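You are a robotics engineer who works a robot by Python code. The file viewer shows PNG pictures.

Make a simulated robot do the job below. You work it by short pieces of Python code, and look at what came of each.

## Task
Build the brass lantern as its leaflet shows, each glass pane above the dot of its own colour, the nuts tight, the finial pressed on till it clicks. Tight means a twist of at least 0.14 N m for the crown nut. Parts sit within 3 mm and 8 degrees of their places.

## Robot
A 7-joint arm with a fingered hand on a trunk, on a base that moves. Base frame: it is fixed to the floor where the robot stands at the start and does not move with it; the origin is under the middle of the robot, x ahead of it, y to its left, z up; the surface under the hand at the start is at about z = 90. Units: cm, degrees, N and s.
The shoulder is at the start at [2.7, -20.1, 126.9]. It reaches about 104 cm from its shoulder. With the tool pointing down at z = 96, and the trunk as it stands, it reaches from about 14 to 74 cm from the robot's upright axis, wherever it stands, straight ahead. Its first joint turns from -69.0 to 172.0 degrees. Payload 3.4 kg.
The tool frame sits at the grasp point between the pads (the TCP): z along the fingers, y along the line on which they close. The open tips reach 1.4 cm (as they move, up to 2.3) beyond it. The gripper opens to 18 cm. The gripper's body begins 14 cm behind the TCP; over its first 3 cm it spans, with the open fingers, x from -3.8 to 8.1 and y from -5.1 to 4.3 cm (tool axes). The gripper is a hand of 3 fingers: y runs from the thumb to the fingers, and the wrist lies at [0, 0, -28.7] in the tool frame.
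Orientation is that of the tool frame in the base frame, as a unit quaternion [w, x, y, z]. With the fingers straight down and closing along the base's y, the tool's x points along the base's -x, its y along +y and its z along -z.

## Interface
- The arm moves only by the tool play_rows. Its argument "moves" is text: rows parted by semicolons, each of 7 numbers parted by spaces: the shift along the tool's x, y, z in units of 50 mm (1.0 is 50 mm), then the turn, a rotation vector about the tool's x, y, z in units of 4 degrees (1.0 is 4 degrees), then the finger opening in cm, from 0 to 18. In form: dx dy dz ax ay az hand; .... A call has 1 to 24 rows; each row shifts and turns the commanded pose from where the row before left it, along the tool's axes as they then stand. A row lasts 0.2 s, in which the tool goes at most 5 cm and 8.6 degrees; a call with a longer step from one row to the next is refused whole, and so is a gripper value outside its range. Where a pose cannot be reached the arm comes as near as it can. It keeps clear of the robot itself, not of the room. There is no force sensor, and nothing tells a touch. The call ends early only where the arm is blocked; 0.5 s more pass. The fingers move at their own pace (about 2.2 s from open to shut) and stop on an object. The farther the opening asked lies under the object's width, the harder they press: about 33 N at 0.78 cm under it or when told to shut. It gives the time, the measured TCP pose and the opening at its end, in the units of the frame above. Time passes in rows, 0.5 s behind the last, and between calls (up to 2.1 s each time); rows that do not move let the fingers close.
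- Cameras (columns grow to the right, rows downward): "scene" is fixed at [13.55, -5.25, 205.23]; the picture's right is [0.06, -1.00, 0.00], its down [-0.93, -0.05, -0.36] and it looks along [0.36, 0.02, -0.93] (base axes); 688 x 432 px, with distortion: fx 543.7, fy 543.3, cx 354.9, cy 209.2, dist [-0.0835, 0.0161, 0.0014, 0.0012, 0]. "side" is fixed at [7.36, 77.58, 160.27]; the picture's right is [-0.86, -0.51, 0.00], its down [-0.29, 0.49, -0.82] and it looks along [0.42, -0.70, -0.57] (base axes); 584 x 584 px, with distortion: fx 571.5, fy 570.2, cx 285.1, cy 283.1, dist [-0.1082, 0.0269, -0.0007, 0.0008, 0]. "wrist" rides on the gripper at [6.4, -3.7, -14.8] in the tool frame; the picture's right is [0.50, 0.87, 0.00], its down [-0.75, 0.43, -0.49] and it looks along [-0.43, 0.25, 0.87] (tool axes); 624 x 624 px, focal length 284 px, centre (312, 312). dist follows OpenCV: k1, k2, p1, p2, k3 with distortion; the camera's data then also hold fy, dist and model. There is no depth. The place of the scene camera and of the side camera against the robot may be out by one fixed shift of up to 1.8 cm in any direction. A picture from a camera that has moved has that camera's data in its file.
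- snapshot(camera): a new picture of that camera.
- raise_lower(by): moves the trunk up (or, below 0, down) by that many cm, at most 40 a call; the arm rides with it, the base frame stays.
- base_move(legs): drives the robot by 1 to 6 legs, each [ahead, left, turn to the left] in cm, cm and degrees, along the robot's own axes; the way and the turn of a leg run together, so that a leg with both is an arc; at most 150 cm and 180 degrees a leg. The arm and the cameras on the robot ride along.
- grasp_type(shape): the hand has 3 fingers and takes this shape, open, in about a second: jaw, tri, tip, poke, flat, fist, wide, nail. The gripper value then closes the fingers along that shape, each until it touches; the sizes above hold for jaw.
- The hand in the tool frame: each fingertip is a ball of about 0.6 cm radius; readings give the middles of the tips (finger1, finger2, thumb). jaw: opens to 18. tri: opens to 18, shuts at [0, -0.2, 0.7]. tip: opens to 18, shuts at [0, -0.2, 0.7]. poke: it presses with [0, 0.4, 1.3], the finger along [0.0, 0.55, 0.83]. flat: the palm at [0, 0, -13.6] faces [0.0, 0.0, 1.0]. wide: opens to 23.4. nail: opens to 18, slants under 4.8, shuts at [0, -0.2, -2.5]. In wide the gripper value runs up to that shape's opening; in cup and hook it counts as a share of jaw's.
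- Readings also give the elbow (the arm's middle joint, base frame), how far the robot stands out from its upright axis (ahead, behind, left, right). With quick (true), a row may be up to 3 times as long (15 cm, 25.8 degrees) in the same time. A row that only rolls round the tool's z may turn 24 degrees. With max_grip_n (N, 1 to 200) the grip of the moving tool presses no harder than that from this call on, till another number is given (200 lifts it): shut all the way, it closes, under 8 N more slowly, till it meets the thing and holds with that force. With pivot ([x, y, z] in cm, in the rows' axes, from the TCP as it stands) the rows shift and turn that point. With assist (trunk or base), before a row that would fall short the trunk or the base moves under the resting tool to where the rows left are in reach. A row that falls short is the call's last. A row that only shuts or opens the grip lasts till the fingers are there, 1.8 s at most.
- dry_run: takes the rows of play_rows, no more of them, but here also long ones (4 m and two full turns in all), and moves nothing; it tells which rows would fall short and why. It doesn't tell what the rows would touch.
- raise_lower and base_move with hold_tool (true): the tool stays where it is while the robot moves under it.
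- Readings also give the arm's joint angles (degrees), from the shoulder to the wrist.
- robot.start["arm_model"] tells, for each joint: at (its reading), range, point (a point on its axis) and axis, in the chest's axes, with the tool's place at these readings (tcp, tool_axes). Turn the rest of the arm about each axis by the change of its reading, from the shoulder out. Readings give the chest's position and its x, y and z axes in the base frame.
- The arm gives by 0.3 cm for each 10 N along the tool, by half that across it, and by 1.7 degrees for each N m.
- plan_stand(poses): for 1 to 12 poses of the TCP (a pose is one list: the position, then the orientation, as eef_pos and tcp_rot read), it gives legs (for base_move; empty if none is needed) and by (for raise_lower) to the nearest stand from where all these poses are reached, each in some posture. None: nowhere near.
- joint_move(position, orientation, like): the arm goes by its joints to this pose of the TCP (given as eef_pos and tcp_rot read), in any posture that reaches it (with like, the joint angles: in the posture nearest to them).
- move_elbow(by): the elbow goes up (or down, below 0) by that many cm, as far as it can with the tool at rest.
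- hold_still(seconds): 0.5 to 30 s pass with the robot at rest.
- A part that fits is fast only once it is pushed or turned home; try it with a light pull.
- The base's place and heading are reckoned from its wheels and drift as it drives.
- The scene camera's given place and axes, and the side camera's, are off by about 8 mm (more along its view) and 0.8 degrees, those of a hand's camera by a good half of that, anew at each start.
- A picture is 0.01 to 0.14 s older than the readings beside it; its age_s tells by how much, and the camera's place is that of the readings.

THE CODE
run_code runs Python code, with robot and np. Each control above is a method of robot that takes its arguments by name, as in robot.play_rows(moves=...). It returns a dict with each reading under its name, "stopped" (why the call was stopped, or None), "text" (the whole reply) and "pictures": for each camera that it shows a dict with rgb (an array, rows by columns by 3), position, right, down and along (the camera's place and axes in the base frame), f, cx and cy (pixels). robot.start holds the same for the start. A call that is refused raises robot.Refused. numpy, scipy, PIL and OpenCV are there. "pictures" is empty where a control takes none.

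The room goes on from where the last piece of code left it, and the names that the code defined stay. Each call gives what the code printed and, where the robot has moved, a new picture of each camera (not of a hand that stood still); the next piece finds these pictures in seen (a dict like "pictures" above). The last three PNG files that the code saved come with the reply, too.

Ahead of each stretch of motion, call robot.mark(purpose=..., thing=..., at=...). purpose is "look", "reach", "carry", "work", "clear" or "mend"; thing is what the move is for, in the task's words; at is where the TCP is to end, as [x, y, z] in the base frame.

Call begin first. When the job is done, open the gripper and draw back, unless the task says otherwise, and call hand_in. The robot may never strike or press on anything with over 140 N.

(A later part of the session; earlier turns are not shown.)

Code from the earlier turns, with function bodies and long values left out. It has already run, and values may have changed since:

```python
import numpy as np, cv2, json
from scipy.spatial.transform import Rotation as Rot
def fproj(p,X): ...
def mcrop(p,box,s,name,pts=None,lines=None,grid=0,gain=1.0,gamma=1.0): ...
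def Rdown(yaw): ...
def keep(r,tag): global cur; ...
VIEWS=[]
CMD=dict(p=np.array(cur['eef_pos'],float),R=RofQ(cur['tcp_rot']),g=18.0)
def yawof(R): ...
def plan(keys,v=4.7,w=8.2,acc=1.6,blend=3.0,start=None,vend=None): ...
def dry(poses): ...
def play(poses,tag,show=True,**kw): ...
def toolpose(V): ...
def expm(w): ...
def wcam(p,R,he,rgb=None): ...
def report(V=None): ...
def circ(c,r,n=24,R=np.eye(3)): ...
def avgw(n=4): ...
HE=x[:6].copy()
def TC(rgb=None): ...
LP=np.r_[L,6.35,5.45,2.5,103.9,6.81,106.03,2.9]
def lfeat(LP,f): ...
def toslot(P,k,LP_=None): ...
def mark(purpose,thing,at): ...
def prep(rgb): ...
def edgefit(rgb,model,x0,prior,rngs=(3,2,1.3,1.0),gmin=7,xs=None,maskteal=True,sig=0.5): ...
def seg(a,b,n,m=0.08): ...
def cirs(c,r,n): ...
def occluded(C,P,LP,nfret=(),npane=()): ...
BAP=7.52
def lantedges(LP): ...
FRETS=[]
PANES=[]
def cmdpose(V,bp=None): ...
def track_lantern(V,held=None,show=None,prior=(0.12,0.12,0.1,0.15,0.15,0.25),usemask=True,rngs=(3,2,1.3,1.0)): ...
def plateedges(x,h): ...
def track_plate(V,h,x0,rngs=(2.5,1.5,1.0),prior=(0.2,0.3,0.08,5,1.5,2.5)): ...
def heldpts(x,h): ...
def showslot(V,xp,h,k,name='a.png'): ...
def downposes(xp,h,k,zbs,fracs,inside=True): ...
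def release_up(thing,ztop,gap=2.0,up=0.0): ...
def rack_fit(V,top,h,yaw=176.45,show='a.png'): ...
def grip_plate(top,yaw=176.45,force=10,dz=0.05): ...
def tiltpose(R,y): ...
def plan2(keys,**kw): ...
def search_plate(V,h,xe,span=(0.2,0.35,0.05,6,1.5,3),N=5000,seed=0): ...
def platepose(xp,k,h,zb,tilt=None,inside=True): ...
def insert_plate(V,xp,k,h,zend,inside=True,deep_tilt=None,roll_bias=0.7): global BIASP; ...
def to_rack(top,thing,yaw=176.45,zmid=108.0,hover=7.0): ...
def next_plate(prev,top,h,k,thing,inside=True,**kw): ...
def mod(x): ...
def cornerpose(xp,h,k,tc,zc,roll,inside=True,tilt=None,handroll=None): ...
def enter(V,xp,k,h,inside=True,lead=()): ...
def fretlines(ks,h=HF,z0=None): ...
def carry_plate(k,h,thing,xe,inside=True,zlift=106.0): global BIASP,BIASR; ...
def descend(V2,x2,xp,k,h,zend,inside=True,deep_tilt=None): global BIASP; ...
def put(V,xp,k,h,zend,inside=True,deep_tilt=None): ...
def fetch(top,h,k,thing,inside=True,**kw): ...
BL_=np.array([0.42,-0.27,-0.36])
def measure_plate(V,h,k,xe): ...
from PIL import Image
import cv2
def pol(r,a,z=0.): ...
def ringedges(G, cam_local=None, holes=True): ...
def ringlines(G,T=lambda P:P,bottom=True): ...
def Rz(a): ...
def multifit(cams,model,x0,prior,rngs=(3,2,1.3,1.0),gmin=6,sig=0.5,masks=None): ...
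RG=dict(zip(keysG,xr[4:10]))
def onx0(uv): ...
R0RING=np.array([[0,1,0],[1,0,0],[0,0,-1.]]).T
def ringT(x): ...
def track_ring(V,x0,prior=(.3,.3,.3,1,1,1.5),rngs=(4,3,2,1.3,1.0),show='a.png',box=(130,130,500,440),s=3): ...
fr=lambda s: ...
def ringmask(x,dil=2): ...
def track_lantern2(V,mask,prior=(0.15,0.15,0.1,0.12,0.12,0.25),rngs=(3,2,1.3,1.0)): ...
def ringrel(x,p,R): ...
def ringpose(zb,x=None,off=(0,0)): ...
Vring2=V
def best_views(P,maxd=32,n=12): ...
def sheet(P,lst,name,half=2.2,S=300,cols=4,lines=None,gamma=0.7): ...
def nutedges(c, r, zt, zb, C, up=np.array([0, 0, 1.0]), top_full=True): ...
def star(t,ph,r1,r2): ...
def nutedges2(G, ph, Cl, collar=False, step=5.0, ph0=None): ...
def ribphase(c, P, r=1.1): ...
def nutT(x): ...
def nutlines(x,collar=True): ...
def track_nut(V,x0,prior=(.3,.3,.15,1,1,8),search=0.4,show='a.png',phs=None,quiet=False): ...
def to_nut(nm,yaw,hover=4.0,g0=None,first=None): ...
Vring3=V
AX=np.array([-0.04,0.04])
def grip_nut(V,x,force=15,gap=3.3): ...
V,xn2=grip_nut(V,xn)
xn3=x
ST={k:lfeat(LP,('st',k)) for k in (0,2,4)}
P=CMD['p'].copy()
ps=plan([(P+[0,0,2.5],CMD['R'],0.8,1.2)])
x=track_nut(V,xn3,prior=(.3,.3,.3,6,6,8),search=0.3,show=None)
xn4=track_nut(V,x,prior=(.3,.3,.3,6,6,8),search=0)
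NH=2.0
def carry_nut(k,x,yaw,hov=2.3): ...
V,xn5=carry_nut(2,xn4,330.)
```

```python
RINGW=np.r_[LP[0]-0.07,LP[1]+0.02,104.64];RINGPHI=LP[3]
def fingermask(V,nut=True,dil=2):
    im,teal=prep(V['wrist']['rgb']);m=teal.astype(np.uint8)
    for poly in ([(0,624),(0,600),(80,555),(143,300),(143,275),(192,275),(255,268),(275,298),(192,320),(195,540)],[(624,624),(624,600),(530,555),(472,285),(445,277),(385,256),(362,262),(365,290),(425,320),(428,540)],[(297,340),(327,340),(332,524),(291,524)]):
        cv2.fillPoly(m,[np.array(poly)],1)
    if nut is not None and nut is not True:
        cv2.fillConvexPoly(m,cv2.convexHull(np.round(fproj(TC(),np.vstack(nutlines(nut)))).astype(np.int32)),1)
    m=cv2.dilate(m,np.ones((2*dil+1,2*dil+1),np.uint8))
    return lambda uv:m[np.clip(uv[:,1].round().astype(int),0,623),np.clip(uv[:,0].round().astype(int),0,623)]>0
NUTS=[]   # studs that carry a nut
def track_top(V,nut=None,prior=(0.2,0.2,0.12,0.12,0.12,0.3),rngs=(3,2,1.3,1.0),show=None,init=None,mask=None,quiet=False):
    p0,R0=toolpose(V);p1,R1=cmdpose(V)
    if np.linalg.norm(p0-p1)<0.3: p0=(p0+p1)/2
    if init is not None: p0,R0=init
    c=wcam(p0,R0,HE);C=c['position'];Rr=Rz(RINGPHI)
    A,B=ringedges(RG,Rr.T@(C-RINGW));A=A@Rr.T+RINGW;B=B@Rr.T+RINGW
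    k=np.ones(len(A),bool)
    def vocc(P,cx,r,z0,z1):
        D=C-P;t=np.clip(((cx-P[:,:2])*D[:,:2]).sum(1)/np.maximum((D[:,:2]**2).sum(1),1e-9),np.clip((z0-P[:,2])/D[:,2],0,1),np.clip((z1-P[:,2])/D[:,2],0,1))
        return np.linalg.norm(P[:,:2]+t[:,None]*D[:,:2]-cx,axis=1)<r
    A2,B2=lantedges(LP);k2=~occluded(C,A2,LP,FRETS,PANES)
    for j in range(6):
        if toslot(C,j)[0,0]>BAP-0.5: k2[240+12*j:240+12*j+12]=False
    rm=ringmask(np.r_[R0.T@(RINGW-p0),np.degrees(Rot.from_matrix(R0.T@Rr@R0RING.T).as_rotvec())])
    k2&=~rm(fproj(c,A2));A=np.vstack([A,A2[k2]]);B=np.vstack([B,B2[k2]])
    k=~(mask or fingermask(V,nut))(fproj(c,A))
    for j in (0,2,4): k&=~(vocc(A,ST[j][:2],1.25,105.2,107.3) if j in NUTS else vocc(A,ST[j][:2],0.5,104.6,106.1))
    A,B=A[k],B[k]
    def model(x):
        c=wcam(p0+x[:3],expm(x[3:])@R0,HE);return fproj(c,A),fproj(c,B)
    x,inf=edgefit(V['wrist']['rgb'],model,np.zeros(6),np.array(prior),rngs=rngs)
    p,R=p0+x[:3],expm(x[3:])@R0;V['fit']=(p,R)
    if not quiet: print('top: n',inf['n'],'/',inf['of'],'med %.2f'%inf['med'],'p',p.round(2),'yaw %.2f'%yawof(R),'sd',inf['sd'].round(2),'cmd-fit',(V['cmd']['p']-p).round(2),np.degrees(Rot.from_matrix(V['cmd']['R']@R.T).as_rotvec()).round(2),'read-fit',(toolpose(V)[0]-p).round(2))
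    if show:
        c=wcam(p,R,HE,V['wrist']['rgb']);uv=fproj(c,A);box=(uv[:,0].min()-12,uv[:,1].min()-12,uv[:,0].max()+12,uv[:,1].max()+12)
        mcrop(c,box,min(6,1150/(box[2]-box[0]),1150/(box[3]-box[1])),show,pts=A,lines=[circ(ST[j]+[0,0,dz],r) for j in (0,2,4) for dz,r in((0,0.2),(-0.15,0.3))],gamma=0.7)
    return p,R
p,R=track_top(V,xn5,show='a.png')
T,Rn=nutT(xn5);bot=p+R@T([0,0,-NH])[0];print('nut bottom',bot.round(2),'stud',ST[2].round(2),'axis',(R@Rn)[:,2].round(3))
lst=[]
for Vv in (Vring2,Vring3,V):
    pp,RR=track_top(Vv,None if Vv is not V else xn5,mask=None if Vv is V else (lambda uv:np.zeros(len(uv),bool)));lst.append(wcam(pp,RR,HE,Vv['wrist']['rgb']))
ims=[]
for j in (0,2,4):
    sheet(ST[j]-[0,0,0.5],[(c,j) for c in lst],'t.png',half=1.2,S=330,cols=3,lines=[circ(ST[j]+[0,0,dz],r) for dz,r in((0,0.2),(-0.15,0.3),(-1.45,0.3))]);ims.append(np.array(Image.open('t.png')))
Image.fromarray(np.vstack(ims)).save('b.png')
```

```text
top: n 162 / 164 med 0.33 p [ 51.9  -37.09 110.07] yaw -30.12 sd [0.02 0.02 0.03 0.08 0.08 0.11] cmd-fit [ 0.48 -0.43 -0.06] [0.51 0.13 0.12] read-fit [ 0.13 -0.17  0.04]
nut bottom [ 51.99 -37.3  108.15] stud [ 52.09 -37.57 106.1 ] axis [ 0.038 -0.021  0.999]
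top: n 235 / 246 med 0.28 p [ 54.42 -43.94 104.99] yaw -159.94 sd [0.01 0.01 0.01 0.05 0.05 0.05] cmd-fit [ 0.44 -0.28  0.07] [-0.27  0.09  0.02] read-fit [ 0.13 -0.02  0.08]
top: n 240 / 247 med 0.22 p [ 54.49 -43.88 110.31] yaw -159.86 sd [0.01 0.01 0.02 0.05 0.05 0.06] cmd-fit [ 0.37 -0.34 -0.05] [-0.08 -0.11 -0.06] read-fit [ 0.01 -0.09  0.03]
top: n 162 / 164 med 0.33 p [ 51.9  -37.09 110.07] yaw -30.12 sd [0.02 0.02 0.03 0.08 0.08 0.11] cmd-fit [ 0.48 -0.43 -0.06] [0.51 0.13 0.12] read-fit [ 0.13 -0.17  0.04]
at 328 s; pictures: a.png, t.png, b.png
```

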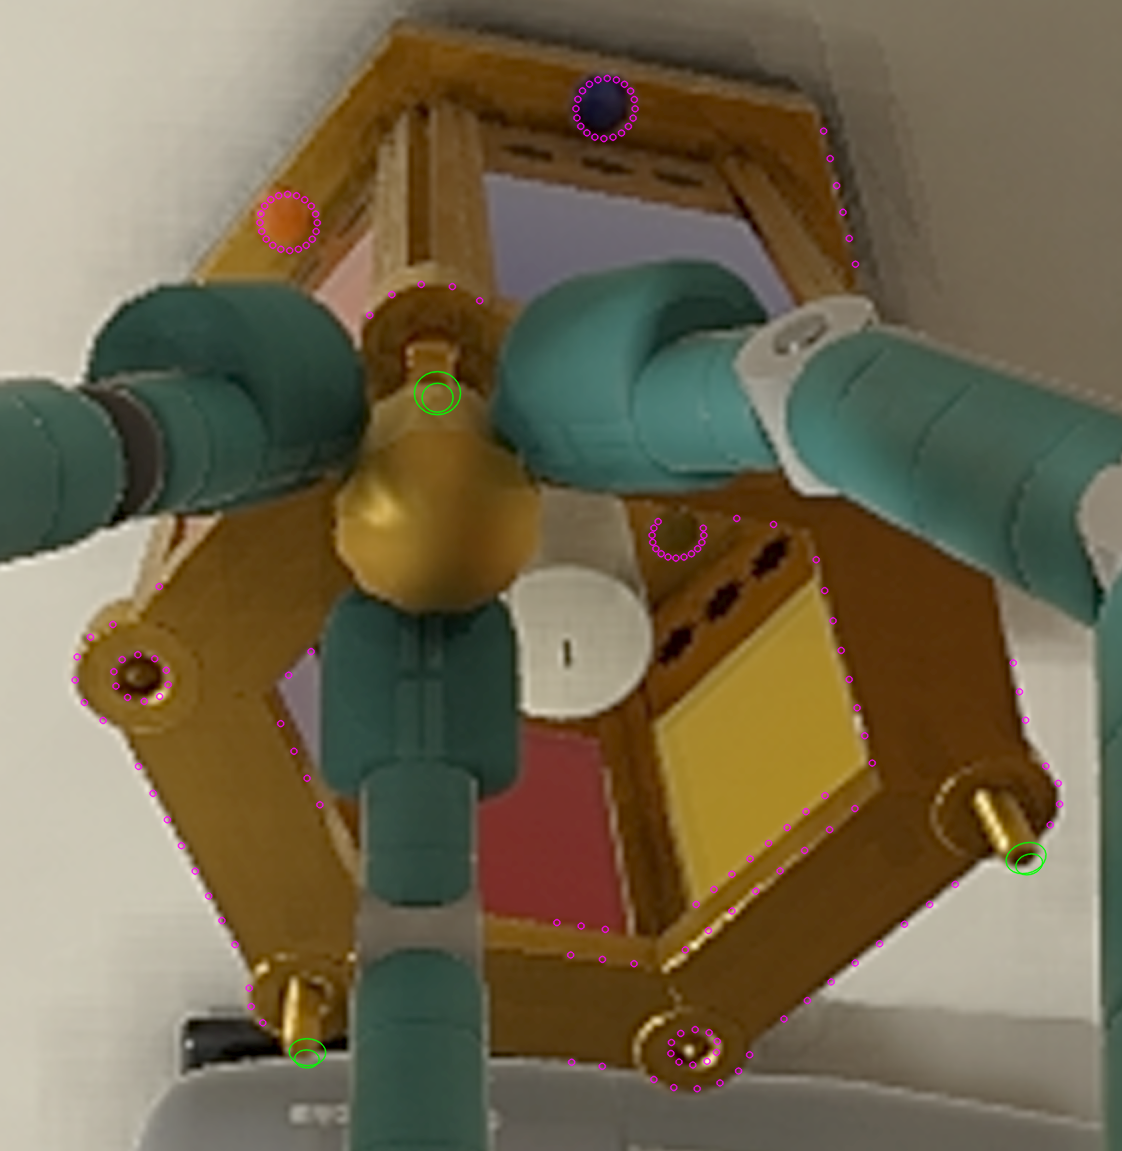

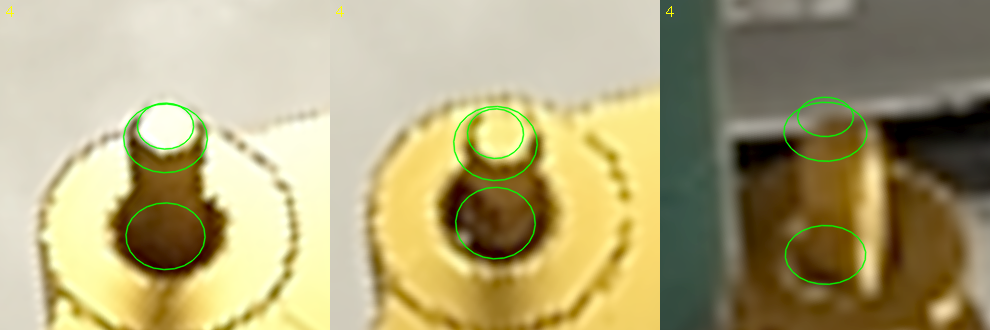

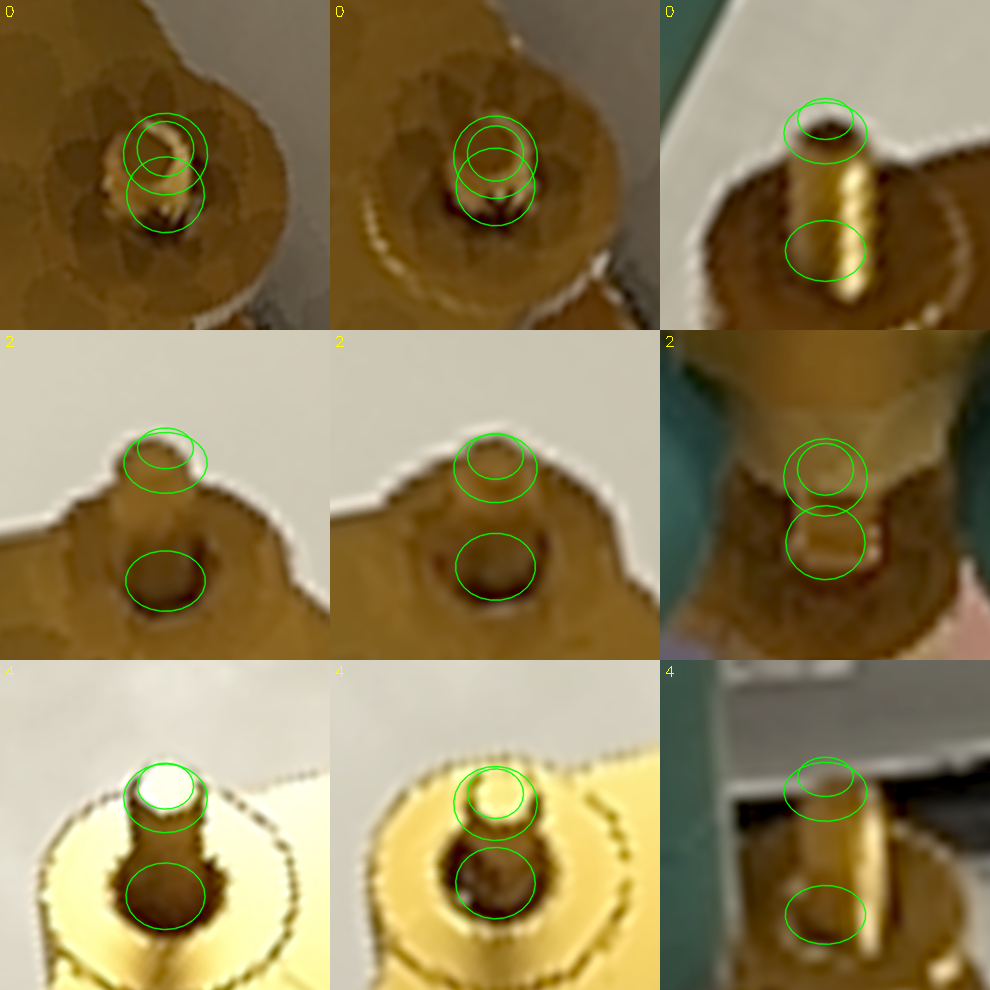

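```python
def studedges(c,zt,C,r=0.29,zb=104.75):
    az=np.arctan2(C[1]-c[1],C[0]-c[0]);el=np.arctan2(np.hypot(C[0]-c[0],C[1]-c[1]),C[2]-zt)
    S=[cirs(np.r_[c[:2],zt],0.19,8)]
    if el>0.35:
        for s in (-1,1):
            o=r*np.array([np.cos(az+s*np.pi/2),np.sin(az+s*np.pi/2)]);S.append(seg(np.r_[c[:2]+o,zb+0.3],np.r_[c[:2]+o,zt-0.3],5))
    return np.vstack([s[0] for s in S]),np.vstack([s[1] for s in S])
Vs=[Vring3,V];masks=[None,fingermask(V,xn5)]
pre=[]
for Vv,mk in zip(Vs,masks):
    p0,R0=Vv['fit'];c=wcam(p0,R0,HE);C=c['position'];Rr=Rz(RINGPHI)
    A,B=ringedges(RG,Rr.T@(C-RINGW))
    far=np.min([np.linalg.norm(fproj(c,A@Rr.T+RINGW)-fproj(c,ST[j][None]-[0,0,dz]),axis=1) for j in(0,2,4) for dz in (0,0.4,0.8)],0)>6
    A2,B2=lantedges(LP);k2=~occluded(C,A2,LP,FRETS,PANES)
    for j in range(6):
        if toslot(C,j)[0,0]>BAP-0.5: k2[240+12*j:240+12*j+12]=False
    rm=ringmask(np.r_[R0.T@(RINGW-p0),np.degrees(Rot.from_matrix(R0.T@Rr@R0RING.T).as_rotvec())]);k2&=~rm(fproj(c,A2))
    pre.append((p0,R0,A[far],B[far],A2[k2],B2[k2],C))
def mdl(x):
    out=[]
    for i,(p0,R0,A,B,A2,B2,C) in enumerate(pre):
        d=x[8+6*i:14+6*i];c=wcam(p0+d[:3],expm(d[3:])@R0,HE);Rr=Rz(RINGPHI+x[3]);o=RINGW+x[:3]
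        SS=[studedges(ST[j][:2]+x[5:7],106.1+x[4],C) for j in (0,2,4)]
        out.append((fproj(c,np.vstack([A@Rr.T+o,A2]+[s[0] for s in SS])),fproj(c,np.vstack([B@Rr.T+o,B2]+[s[1] for s in SS]))))
    return out
x,sd,info=multifit([Vv['wrist']['rgb'] for Vv in Vs],mdl,np.zeros(20),np.r_[.15,.15,.15,.5,.2,.1,.1,1,[.2,.2,.2,.2,.2,.3]*2],rngs=(2,1.5,1.3,1),masks=masks)
print(x.round(2),sd.round(2),info)
lst=[wcam(pr_[0]+x[8+6*i:11+6*i],expm(x[11+6*i:14+6*i])@pr_[1],HE,Vs[i]['wrist']['rgb']) for i,pr_ in enumerate(pre)]
ims=[]
for j in (0,2,4):
    s_=ST[j]+[x[5],x[6],x[4]];h=RINGW+x[:3]+pol(RG['rh'],RINGPHI+x[3]-30+60*j)
    sheet(ST[j]-[0,0,0.5],[(c,j) for c in lst],'t.png',half=1.2,S=400,cols=2,lines=[circ(s_+[0,0,dz],r) for dz,r in((0,0.19),(-1.4,0.29))]+[circ(h,0.42),circ(h,1.0)]);ims.append(np.array(Image.open('t.png')))
Image.fromarray(np.vstack(ims)).save('b.png');xj=x
```

```text
[ 0.06 -0.06  0.11 -0.02 -0.04 -0.    0.01  0.    0.07 -0.07  0.09  0.14
  0.1  -0.01  0.06 -0.04  0.09 -0.09  0.02  0.02] [0.02 0.02 0.04 0.08 0.05 0.02 0.03 1.   0.03 0.03 0.05 0.11 0.1  0.07
 0.03 0.03 0.06 0.11 0.11 0.08] [(298, 308, 0.23), (217, 306, 0.29)]
at 328 s; pictures: t.png, b.png
```

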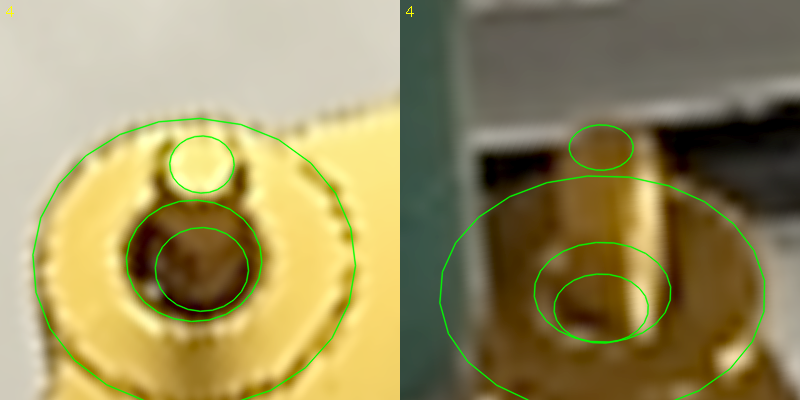

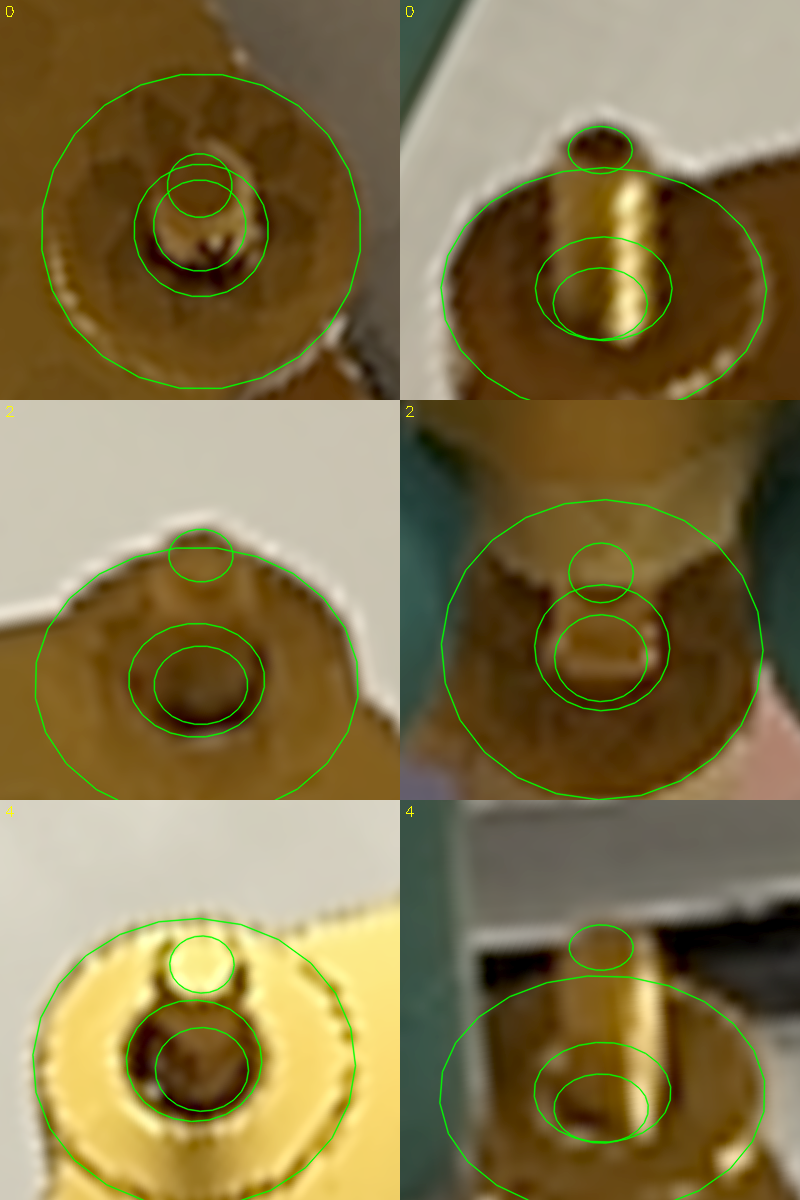

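```python
RINGW=RINGW+xj[:3];ST={k:ST[k]+[xj[5],xj[6],xj[4]] for k in ST};print(RINGW,ST)
def nutstate(V,x,k,prior=(.2,.2,.25,3,3,10),search=0.12,show='a.png',phs=None,quiet=True):
    x=track_nut(V,x,prior=prior,search=search,show=show,phs=phs,quiet=quiet)
    p,R=track_top(V,x,quiet=quiet);T,Rn=nutT(x);bot=p+R@T([0,0,-NH])[0];rim=p+R@x[:3];ax=(R@Rn)[:,2]
    sx=R.T@(np.r_[ST[k][:2],p[2]-0.7]-p)
    print(' nut in hand',x.round(2),'| bottom z %.2f off'%bot[2],(bot-ST[k])[:2].round(2),'rim off',(rim-ST[k])[:2].round(2),'lean',np.degrees(ax[:2]).round(1),'world phase %.1f'%((x[5]+yawof(R))%30),'| tcp z %.2f'%p[2],'stud in tool',sx[:2].round(2),'cmd-fit',(V['cmd']['p']-p).round(2),np.degrees(Rot.from_matrix(V['cmd']['R']@R.T).as_rotvec()).round(2),'read-fit',(toolpose(V)[0]-p).round(2),'yaw read-fit %.2f'%((yawof(toolpose(V)[1])-yawof(R)+180)%360-180))
    V['nut']=x;V['bot']=bot
    return x,p,R,bot
x,p,R,bot=nutstate(V,xn5,2)
def lower_nut(bot,k,zs,lat=True,g=0.8):
    P=CMD['p'].copy();d=(ST[k][:2]-bot[:2]) if lat else np.zeros(2);ps=[]
    for i,z in enumerate(zs): ps.append((P+np.r_[d*min(1,(i+1)/2),z-bot[2]],CMD['R'],g))
    V=play(ps,'nut down');V['wrist']['rgb']=avgw();return V
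V=lower_nut(bot,2,[107.7,107.1,106.6,106.3])
x,p,R,bot=nutstate(V,x,2)
```

```text
[ 54.411 -44.005 104.751] {0: array([ 61.119, -45.145, 106.056]), 2: array([ 52.091, -37.565, 106.056]), 4: array([ 50.041, -49.174, 106.056])}
 nut in hand [-0.14  0.27 -0.09  2.97  0.29 14.63] | bottom z 108.27 off [-0.05  0.21] rim off [0.03 0.17] lean [ 2.4 -1.3] world phase 14.5 | tcp z 110.18 stud in tool [-0.3   0.32] cmd-fit [ 0.42 -0.38 -0.18] [0.46 0.07 0.14] read-fit [ 0.07 -0.12 -0.07] yaw read-fit 0.19
nut down t 329.0 pos [52.06, -37.47, 108.21] err [-0.372  0.267  0.183] rot err [-0.21  0.14 -0.16] gap 2.12 j [69.0, 95.7, -67.9, 80.9, -88.7, 91.2, -152.6] chest [3.15, 18.01, 135.12]
 nut in hand [-0.1   0.25 -0.12  2.72 -0.33 14.26] | bottom z 106.30 off [0.06 0.01] rim off [ 0.15 -0.02] lean [ 2.6 -0.7] world phase 14.0 | tcp z 108.18 stud in tool [-0.15  0.12] cmd-fit [ 0.37 -0.37 -0.16] [ 0.44 -0.04  0.3 ] read-fit [ 0.15 -0.17 -0.05] yaw read-fit 0.15
at 329 s; pictures: scene, wrist, side, a.png
```

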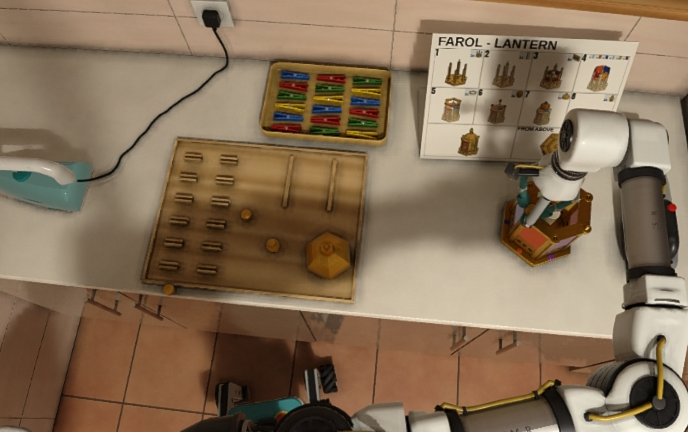

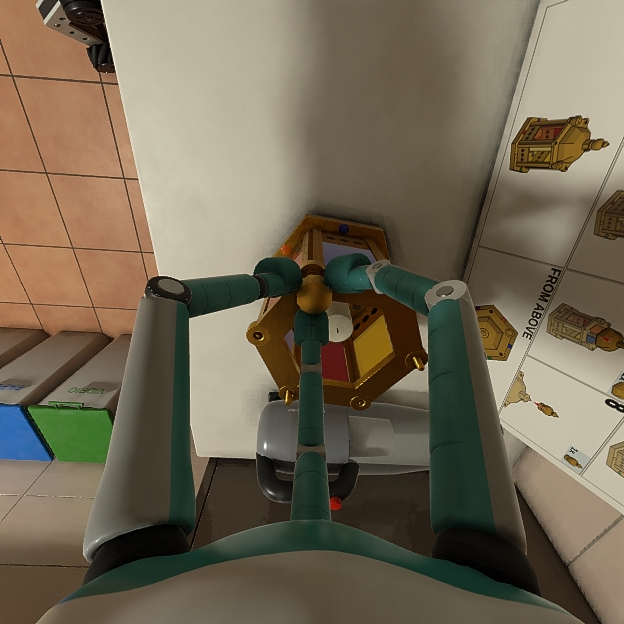

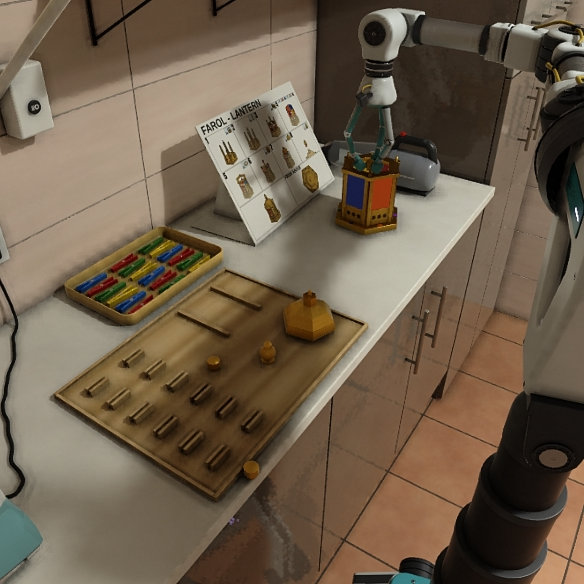

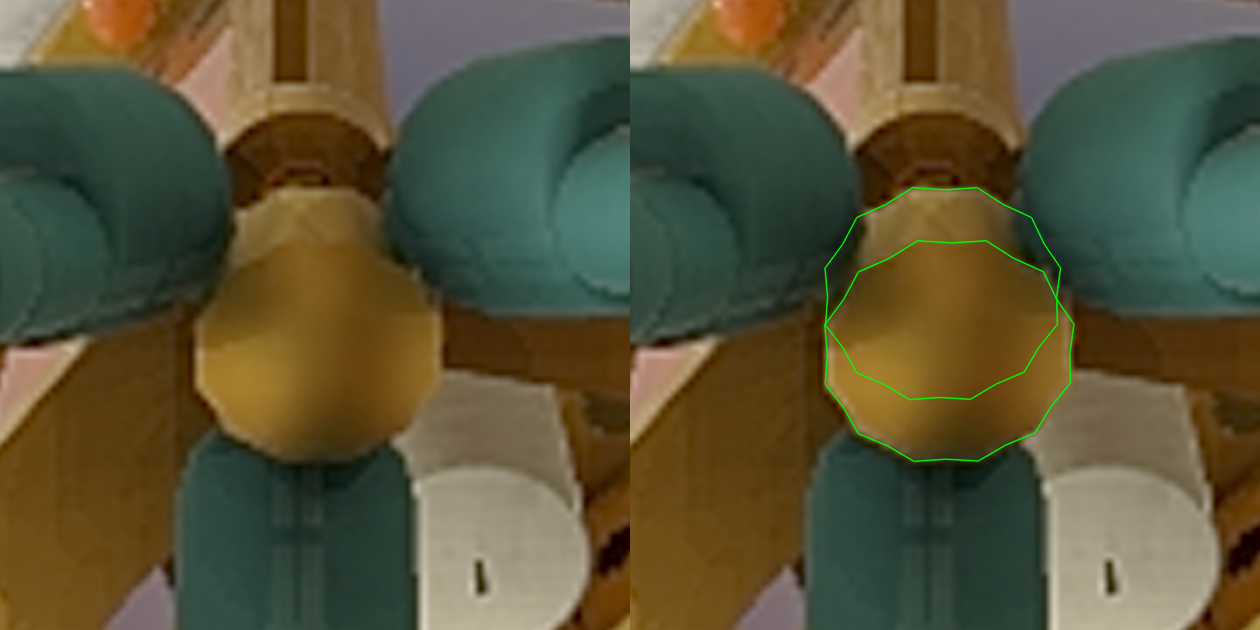

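```python
V=lower_nut(bot,2,[106.2,106.0,105.8,105.6])
x,p,R,bot=nutstate(V,x,2)
print(V['tips'].tolist())
```

```text
nut down t 330.2 pos [52.13, -37.55, 107.34] err [-0.246  0.195  0.015] rot err [-0.21  0.14 -0.16] gap 2.12 j [68.3, 95.9, -68.5, 81.1, -88.3, 89.9, -152.6] chest [3.16, 18.01, 135.12]
 nut in hand [-0.08  0.24 -0.14  2.71 -0.7  14.49] | bottom z 105.60 off [-0.02  0.  ] rim off [ 0.08 -0.01] lean [ 2.7 -0.4] world phase 14.1 | tcp z 107.45 stud in tool [-0.1   0.16] cmd-fit [ 0.37 -0.35 -0.13] [ 0.34 -0.04  0.35] read-fit [ 0.07 -0.07  0.06] yaw read-fit 0.28
[[1.35, 0.79, 0.75], [-1.37, 0.81, 0.73], [0.01, -1.39, 0.66]]
at 330 s; pictures: scene, wrist, side, a.png
```

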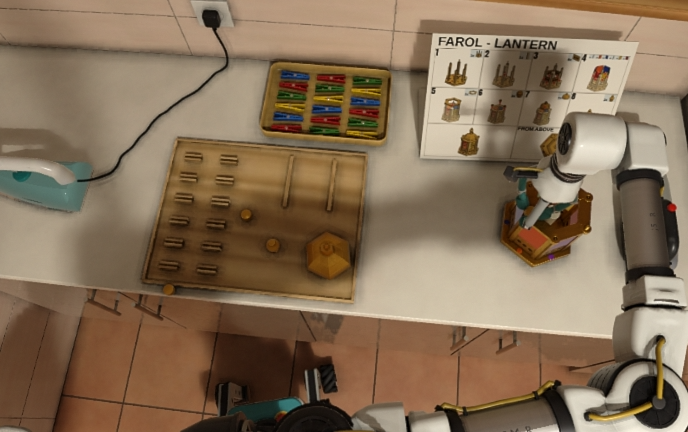

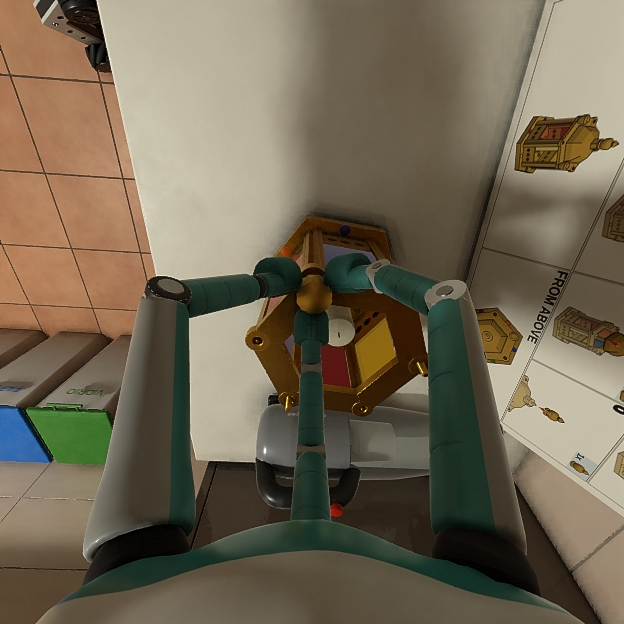

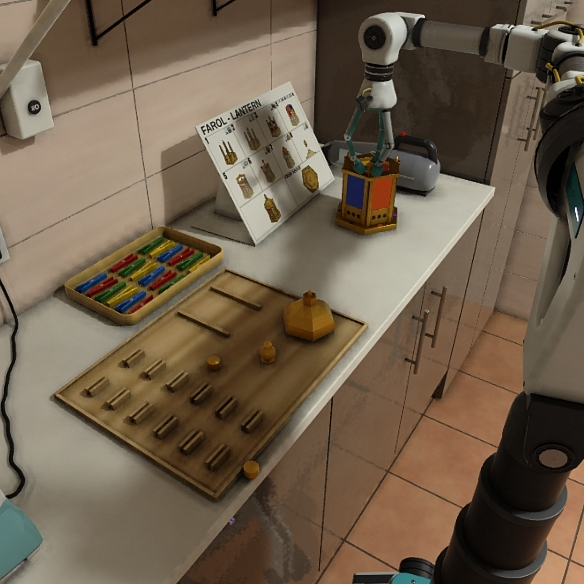

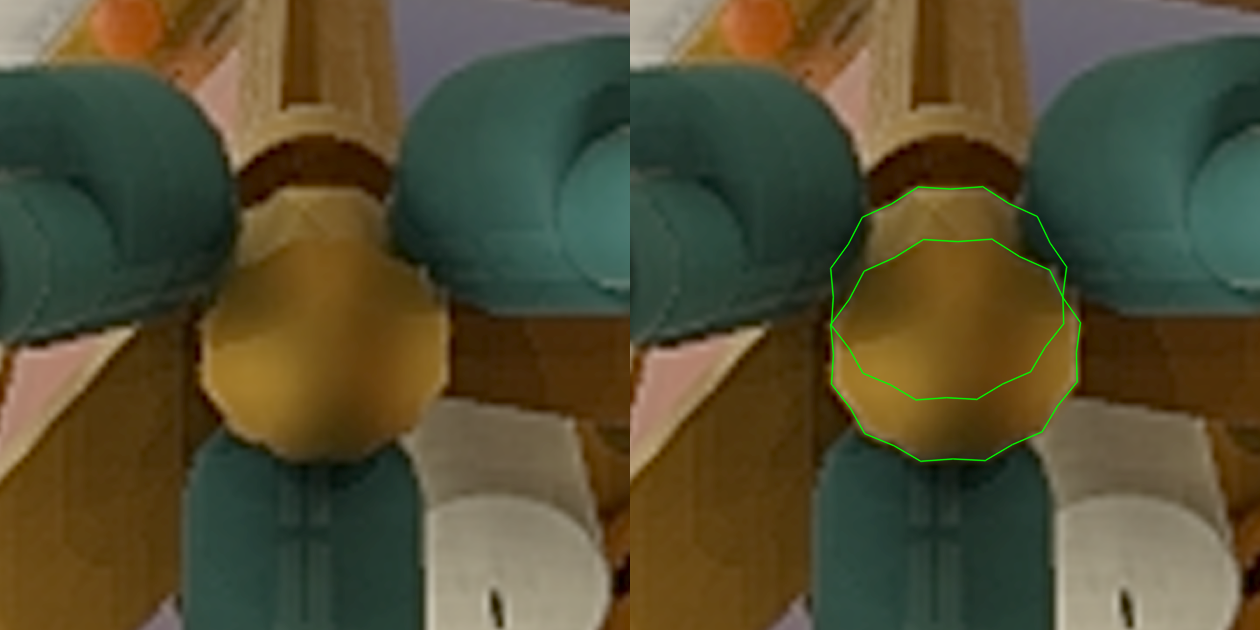

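```python
V=lower_nut(bot,2,[105.45,105.3,105.15])
x,p,R,bot=nutstate(V,x,2)
print(V['tips'].tolist())
```

```text
nut down t 331.2 pos [52.08, -37.38, 106.87] err [-0.312  0.365 -0.007] rot err [-0.21  0.14 -0.16] gap 2.13 j [68.0, 95.8, -68.9, 80.9, -88.2, 89.3, -152.7] chest [3.13, 18.03, 135.12]
 nut in hand [-0.04  0.18 -0.22  3.45  0.03 13.9 ] | bottom z 105.23 off [-0.05  0.08] rim off [0.06 0.03] lean [ 3.1 -1.4] world phase 13.6 | tcp z 107.00 stud in tool [-0.09  0.14] cmd-fit [ 0.38 -0.34 -0.13] [ 0.32 -0.11  0.31] read-fit [ 0.04 -0.15  0.02] yaw read-fit 0.25
[[1.35, 0.79, 0.75], [-1.37, 0.81, 0.73], [0.01, -1.39, 0.66]]
at 331 s; pictures: scene, wrist, side, a.png
```

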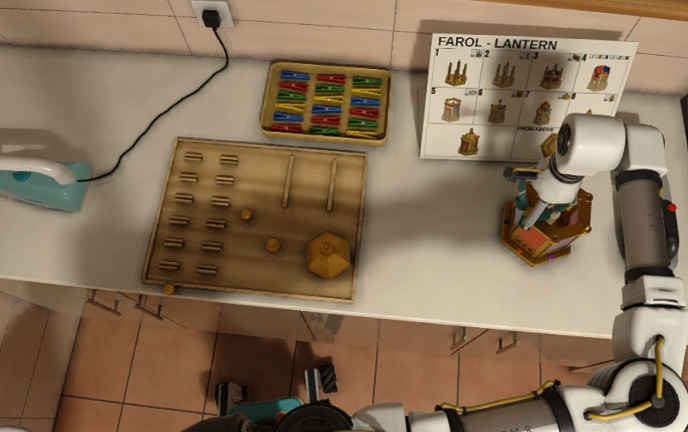

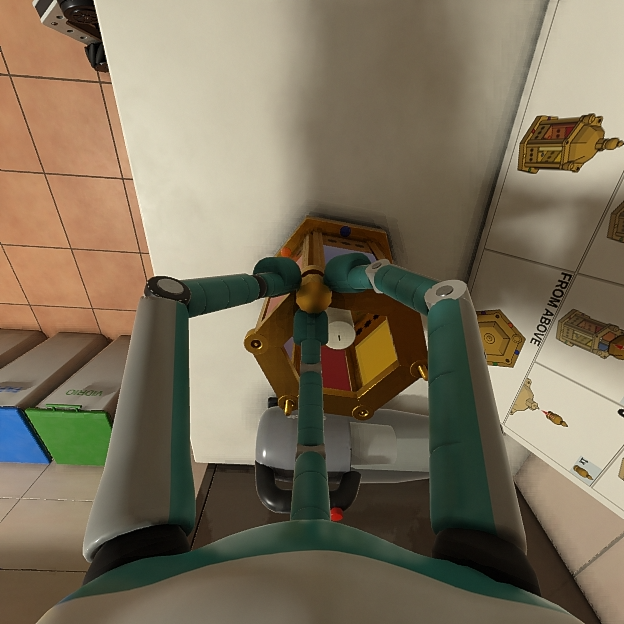

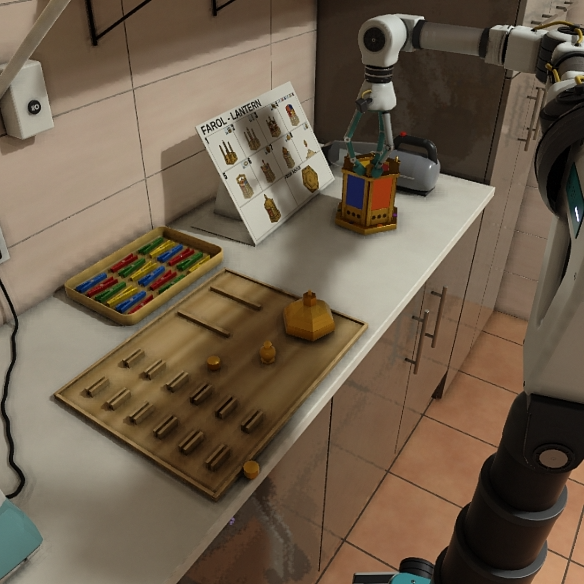

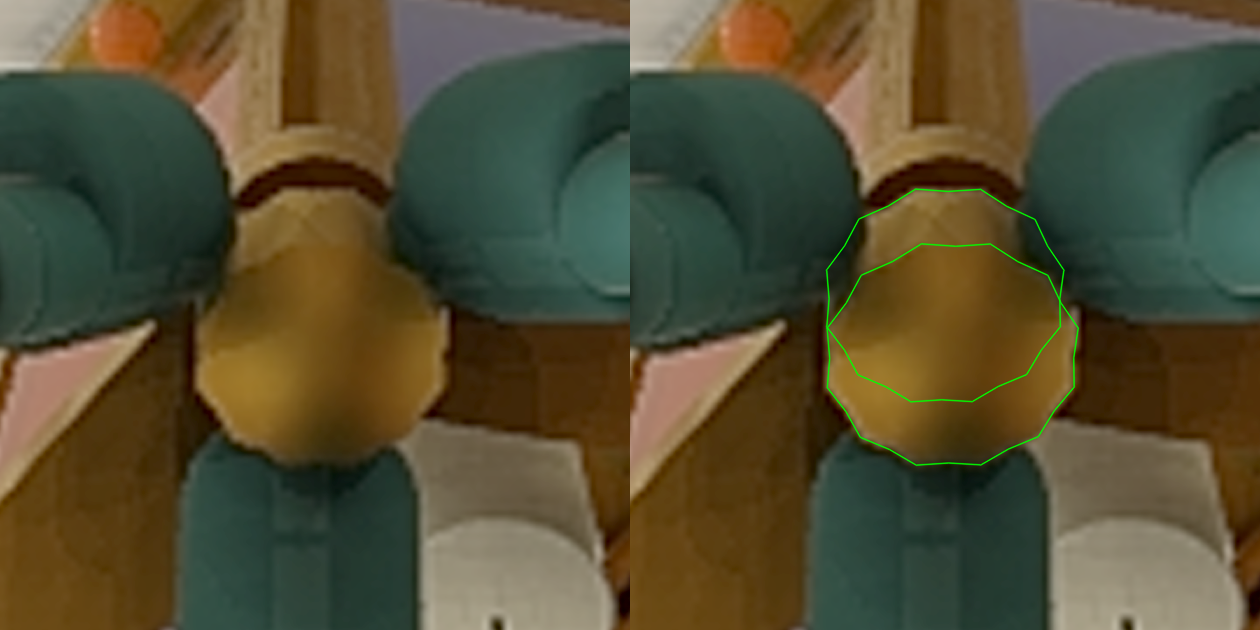

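```python
V=lower_nut(bot,2,[105.1,104.98],lat=False)
x,p,R,bot=nutstate(V,x,2)
print(V['tips'].tolist())
```

```text
nut down t 332.0 pos [52.18, -37.52, 106.72] err [-0.212  0.225  0.09 ] rot err [-0.21  0.14 -0.16] gap 2.13 j [67.8, 95.8, -69.0, 80.9, -88.1, 88.9, -152.7] chest [3.1, 18.05, 135.12]
 nut in hand [-0.05  0.13 -0.22  1.1   0.48 14.6 ] | bottom z 105.02 off [-0.04  0.06] rim off [-0.01  0.04] lean [ 0.7 -0.6] world phase 14.3 | tcp z 106.80 stud in tool [-0.08  0.16] cmd-fit [ 0.4  -0.33 -0.17] [ 0.34 -0.03  0.27] read-fit [ 0.01 -0.05  0.08] yaw read-fit 0.19
[[1.32, 0.69, 0.64], [-1.37, 0.72, 0.59], [0.01, -1.39, 0.66]]
at 332 s; pictures: scene, wrist, side, a.png
```

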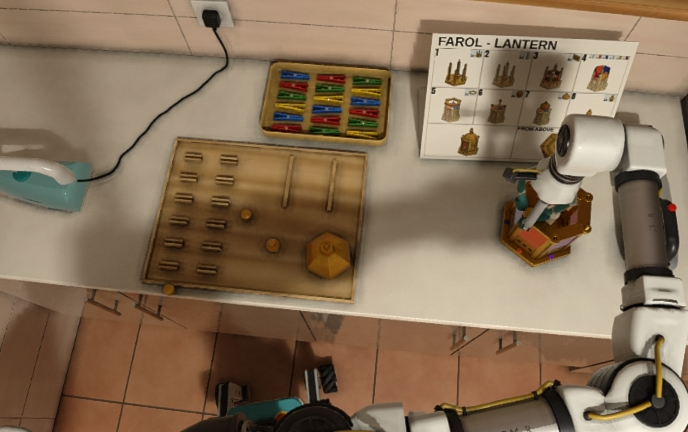

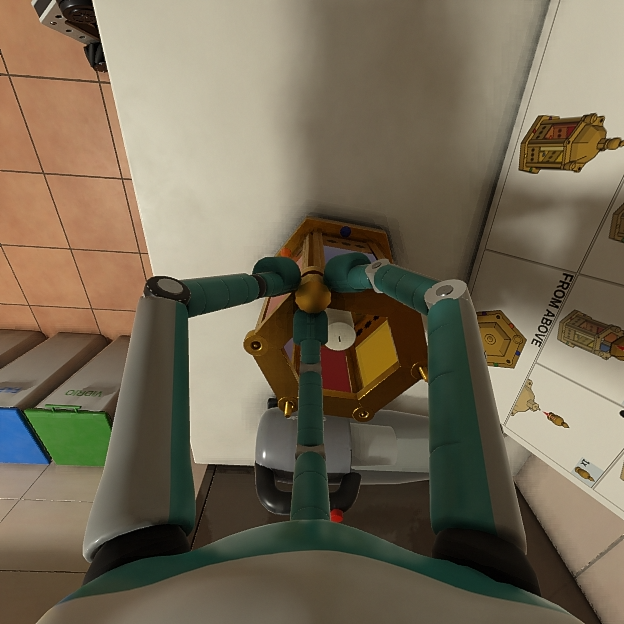

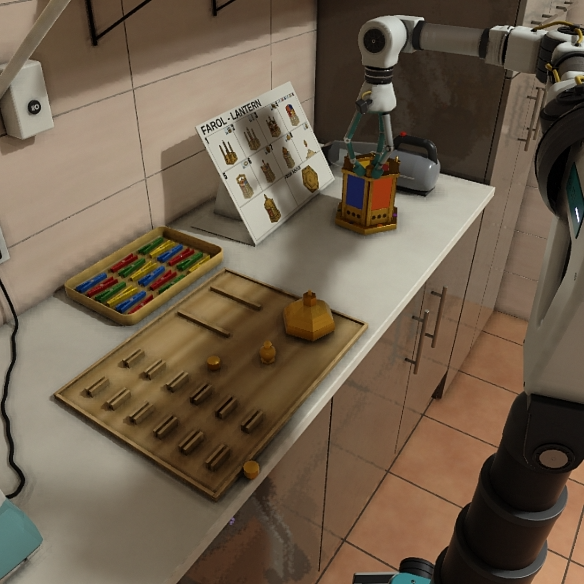

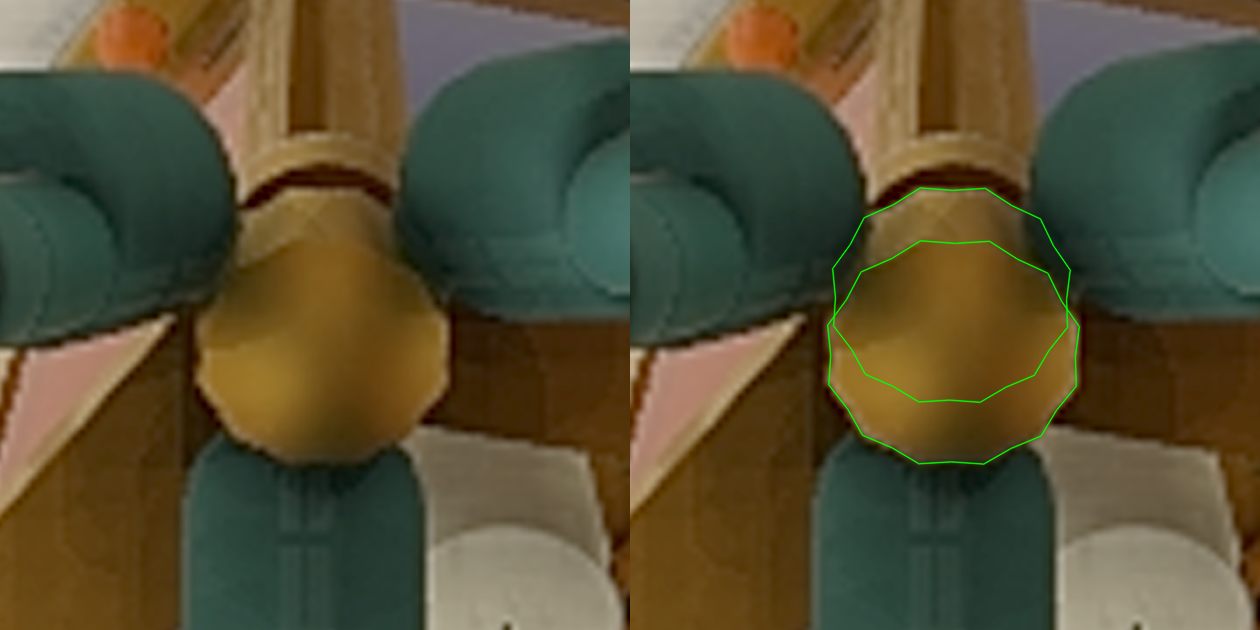

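```python
def roll_poses(piv,steps,g,start=None):
    """steps: list of (deg clockwise from above, dz down); turns about the tool's z through piv (tool xy)"""
    s=start or CMD;p,R=s['p'].copy(),s['R'].copy();piv=np.r_[piv,0];ps=[]
    for a,dz in steps:
        c=p+R@piv+[0,0,-dz];R=R@expm([0,0,a]);p=c-R@piv;ps.append((p.copy(),R.copy(),g))
    return ps
mark('work','nut',np.r_[ST[2][:2],106.6])
piv=np.array([-0.06,0.145])-AX
ps=roll_poses(piv,[(8,0.03),(15,0.02),(20,0.02),(20,0.02),(20,0.02),(15,0.01),(7,0.0)],0.8)
V=play(ps,'turn nut',quick=True);V['wrist']['rgb']=avgw()
x,p,R,bot=nutstate(V,x,2,phs=(-10,0,10));print(V['tips'].tolist())
track_top(V,x,show='b.png');
```

```text
turn nut t 334.0 pos [52.25, -37.64, 106.55] err [-0.312  0.115  0.04 ] rot err [ 0.15  0.06 -0.18] gap 2.18 j [69.1, 95.5, -70.2, 80.5, -88.2, 89.0, -47.8] chest [3.11, 18.06, 135.07]
 nut in hand [-0.02  0.06 -0.31  0.24  0.53 -3.65] | bottom z 105.00 off [ 0.04 -0.03] rim off [ 0.02 -0.02] lean [-0.4  0.3] world phase 11.2 | tcp z 106.68 stud in tool [-0.05  0.06] cmd-fit [ 0.4  -0.2  -0.17] [ 0.08 -0.17  0.13] read-fit [-0.   -0.01  0.06] yaw read-fit -0.09
[[1.24, 0.85, 0.71], [-1.32, 0.84, 0.57], [0.02, -1.47, 0.61]]
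top: n 206 / 212 med 0.29 p [ 52.17 -37.56 106.68] yaw -135.13 sd [0.01 0.01 0.01 0.05 0.04 0.05] cmd-fit [ 0.4  -0.2  -0.17] [ 0.08 -0.17  0.13] read-fit [-0.   -0.01  0.06]
at 334 s; pictures: scene, wrist, side, a.png, b.png
```

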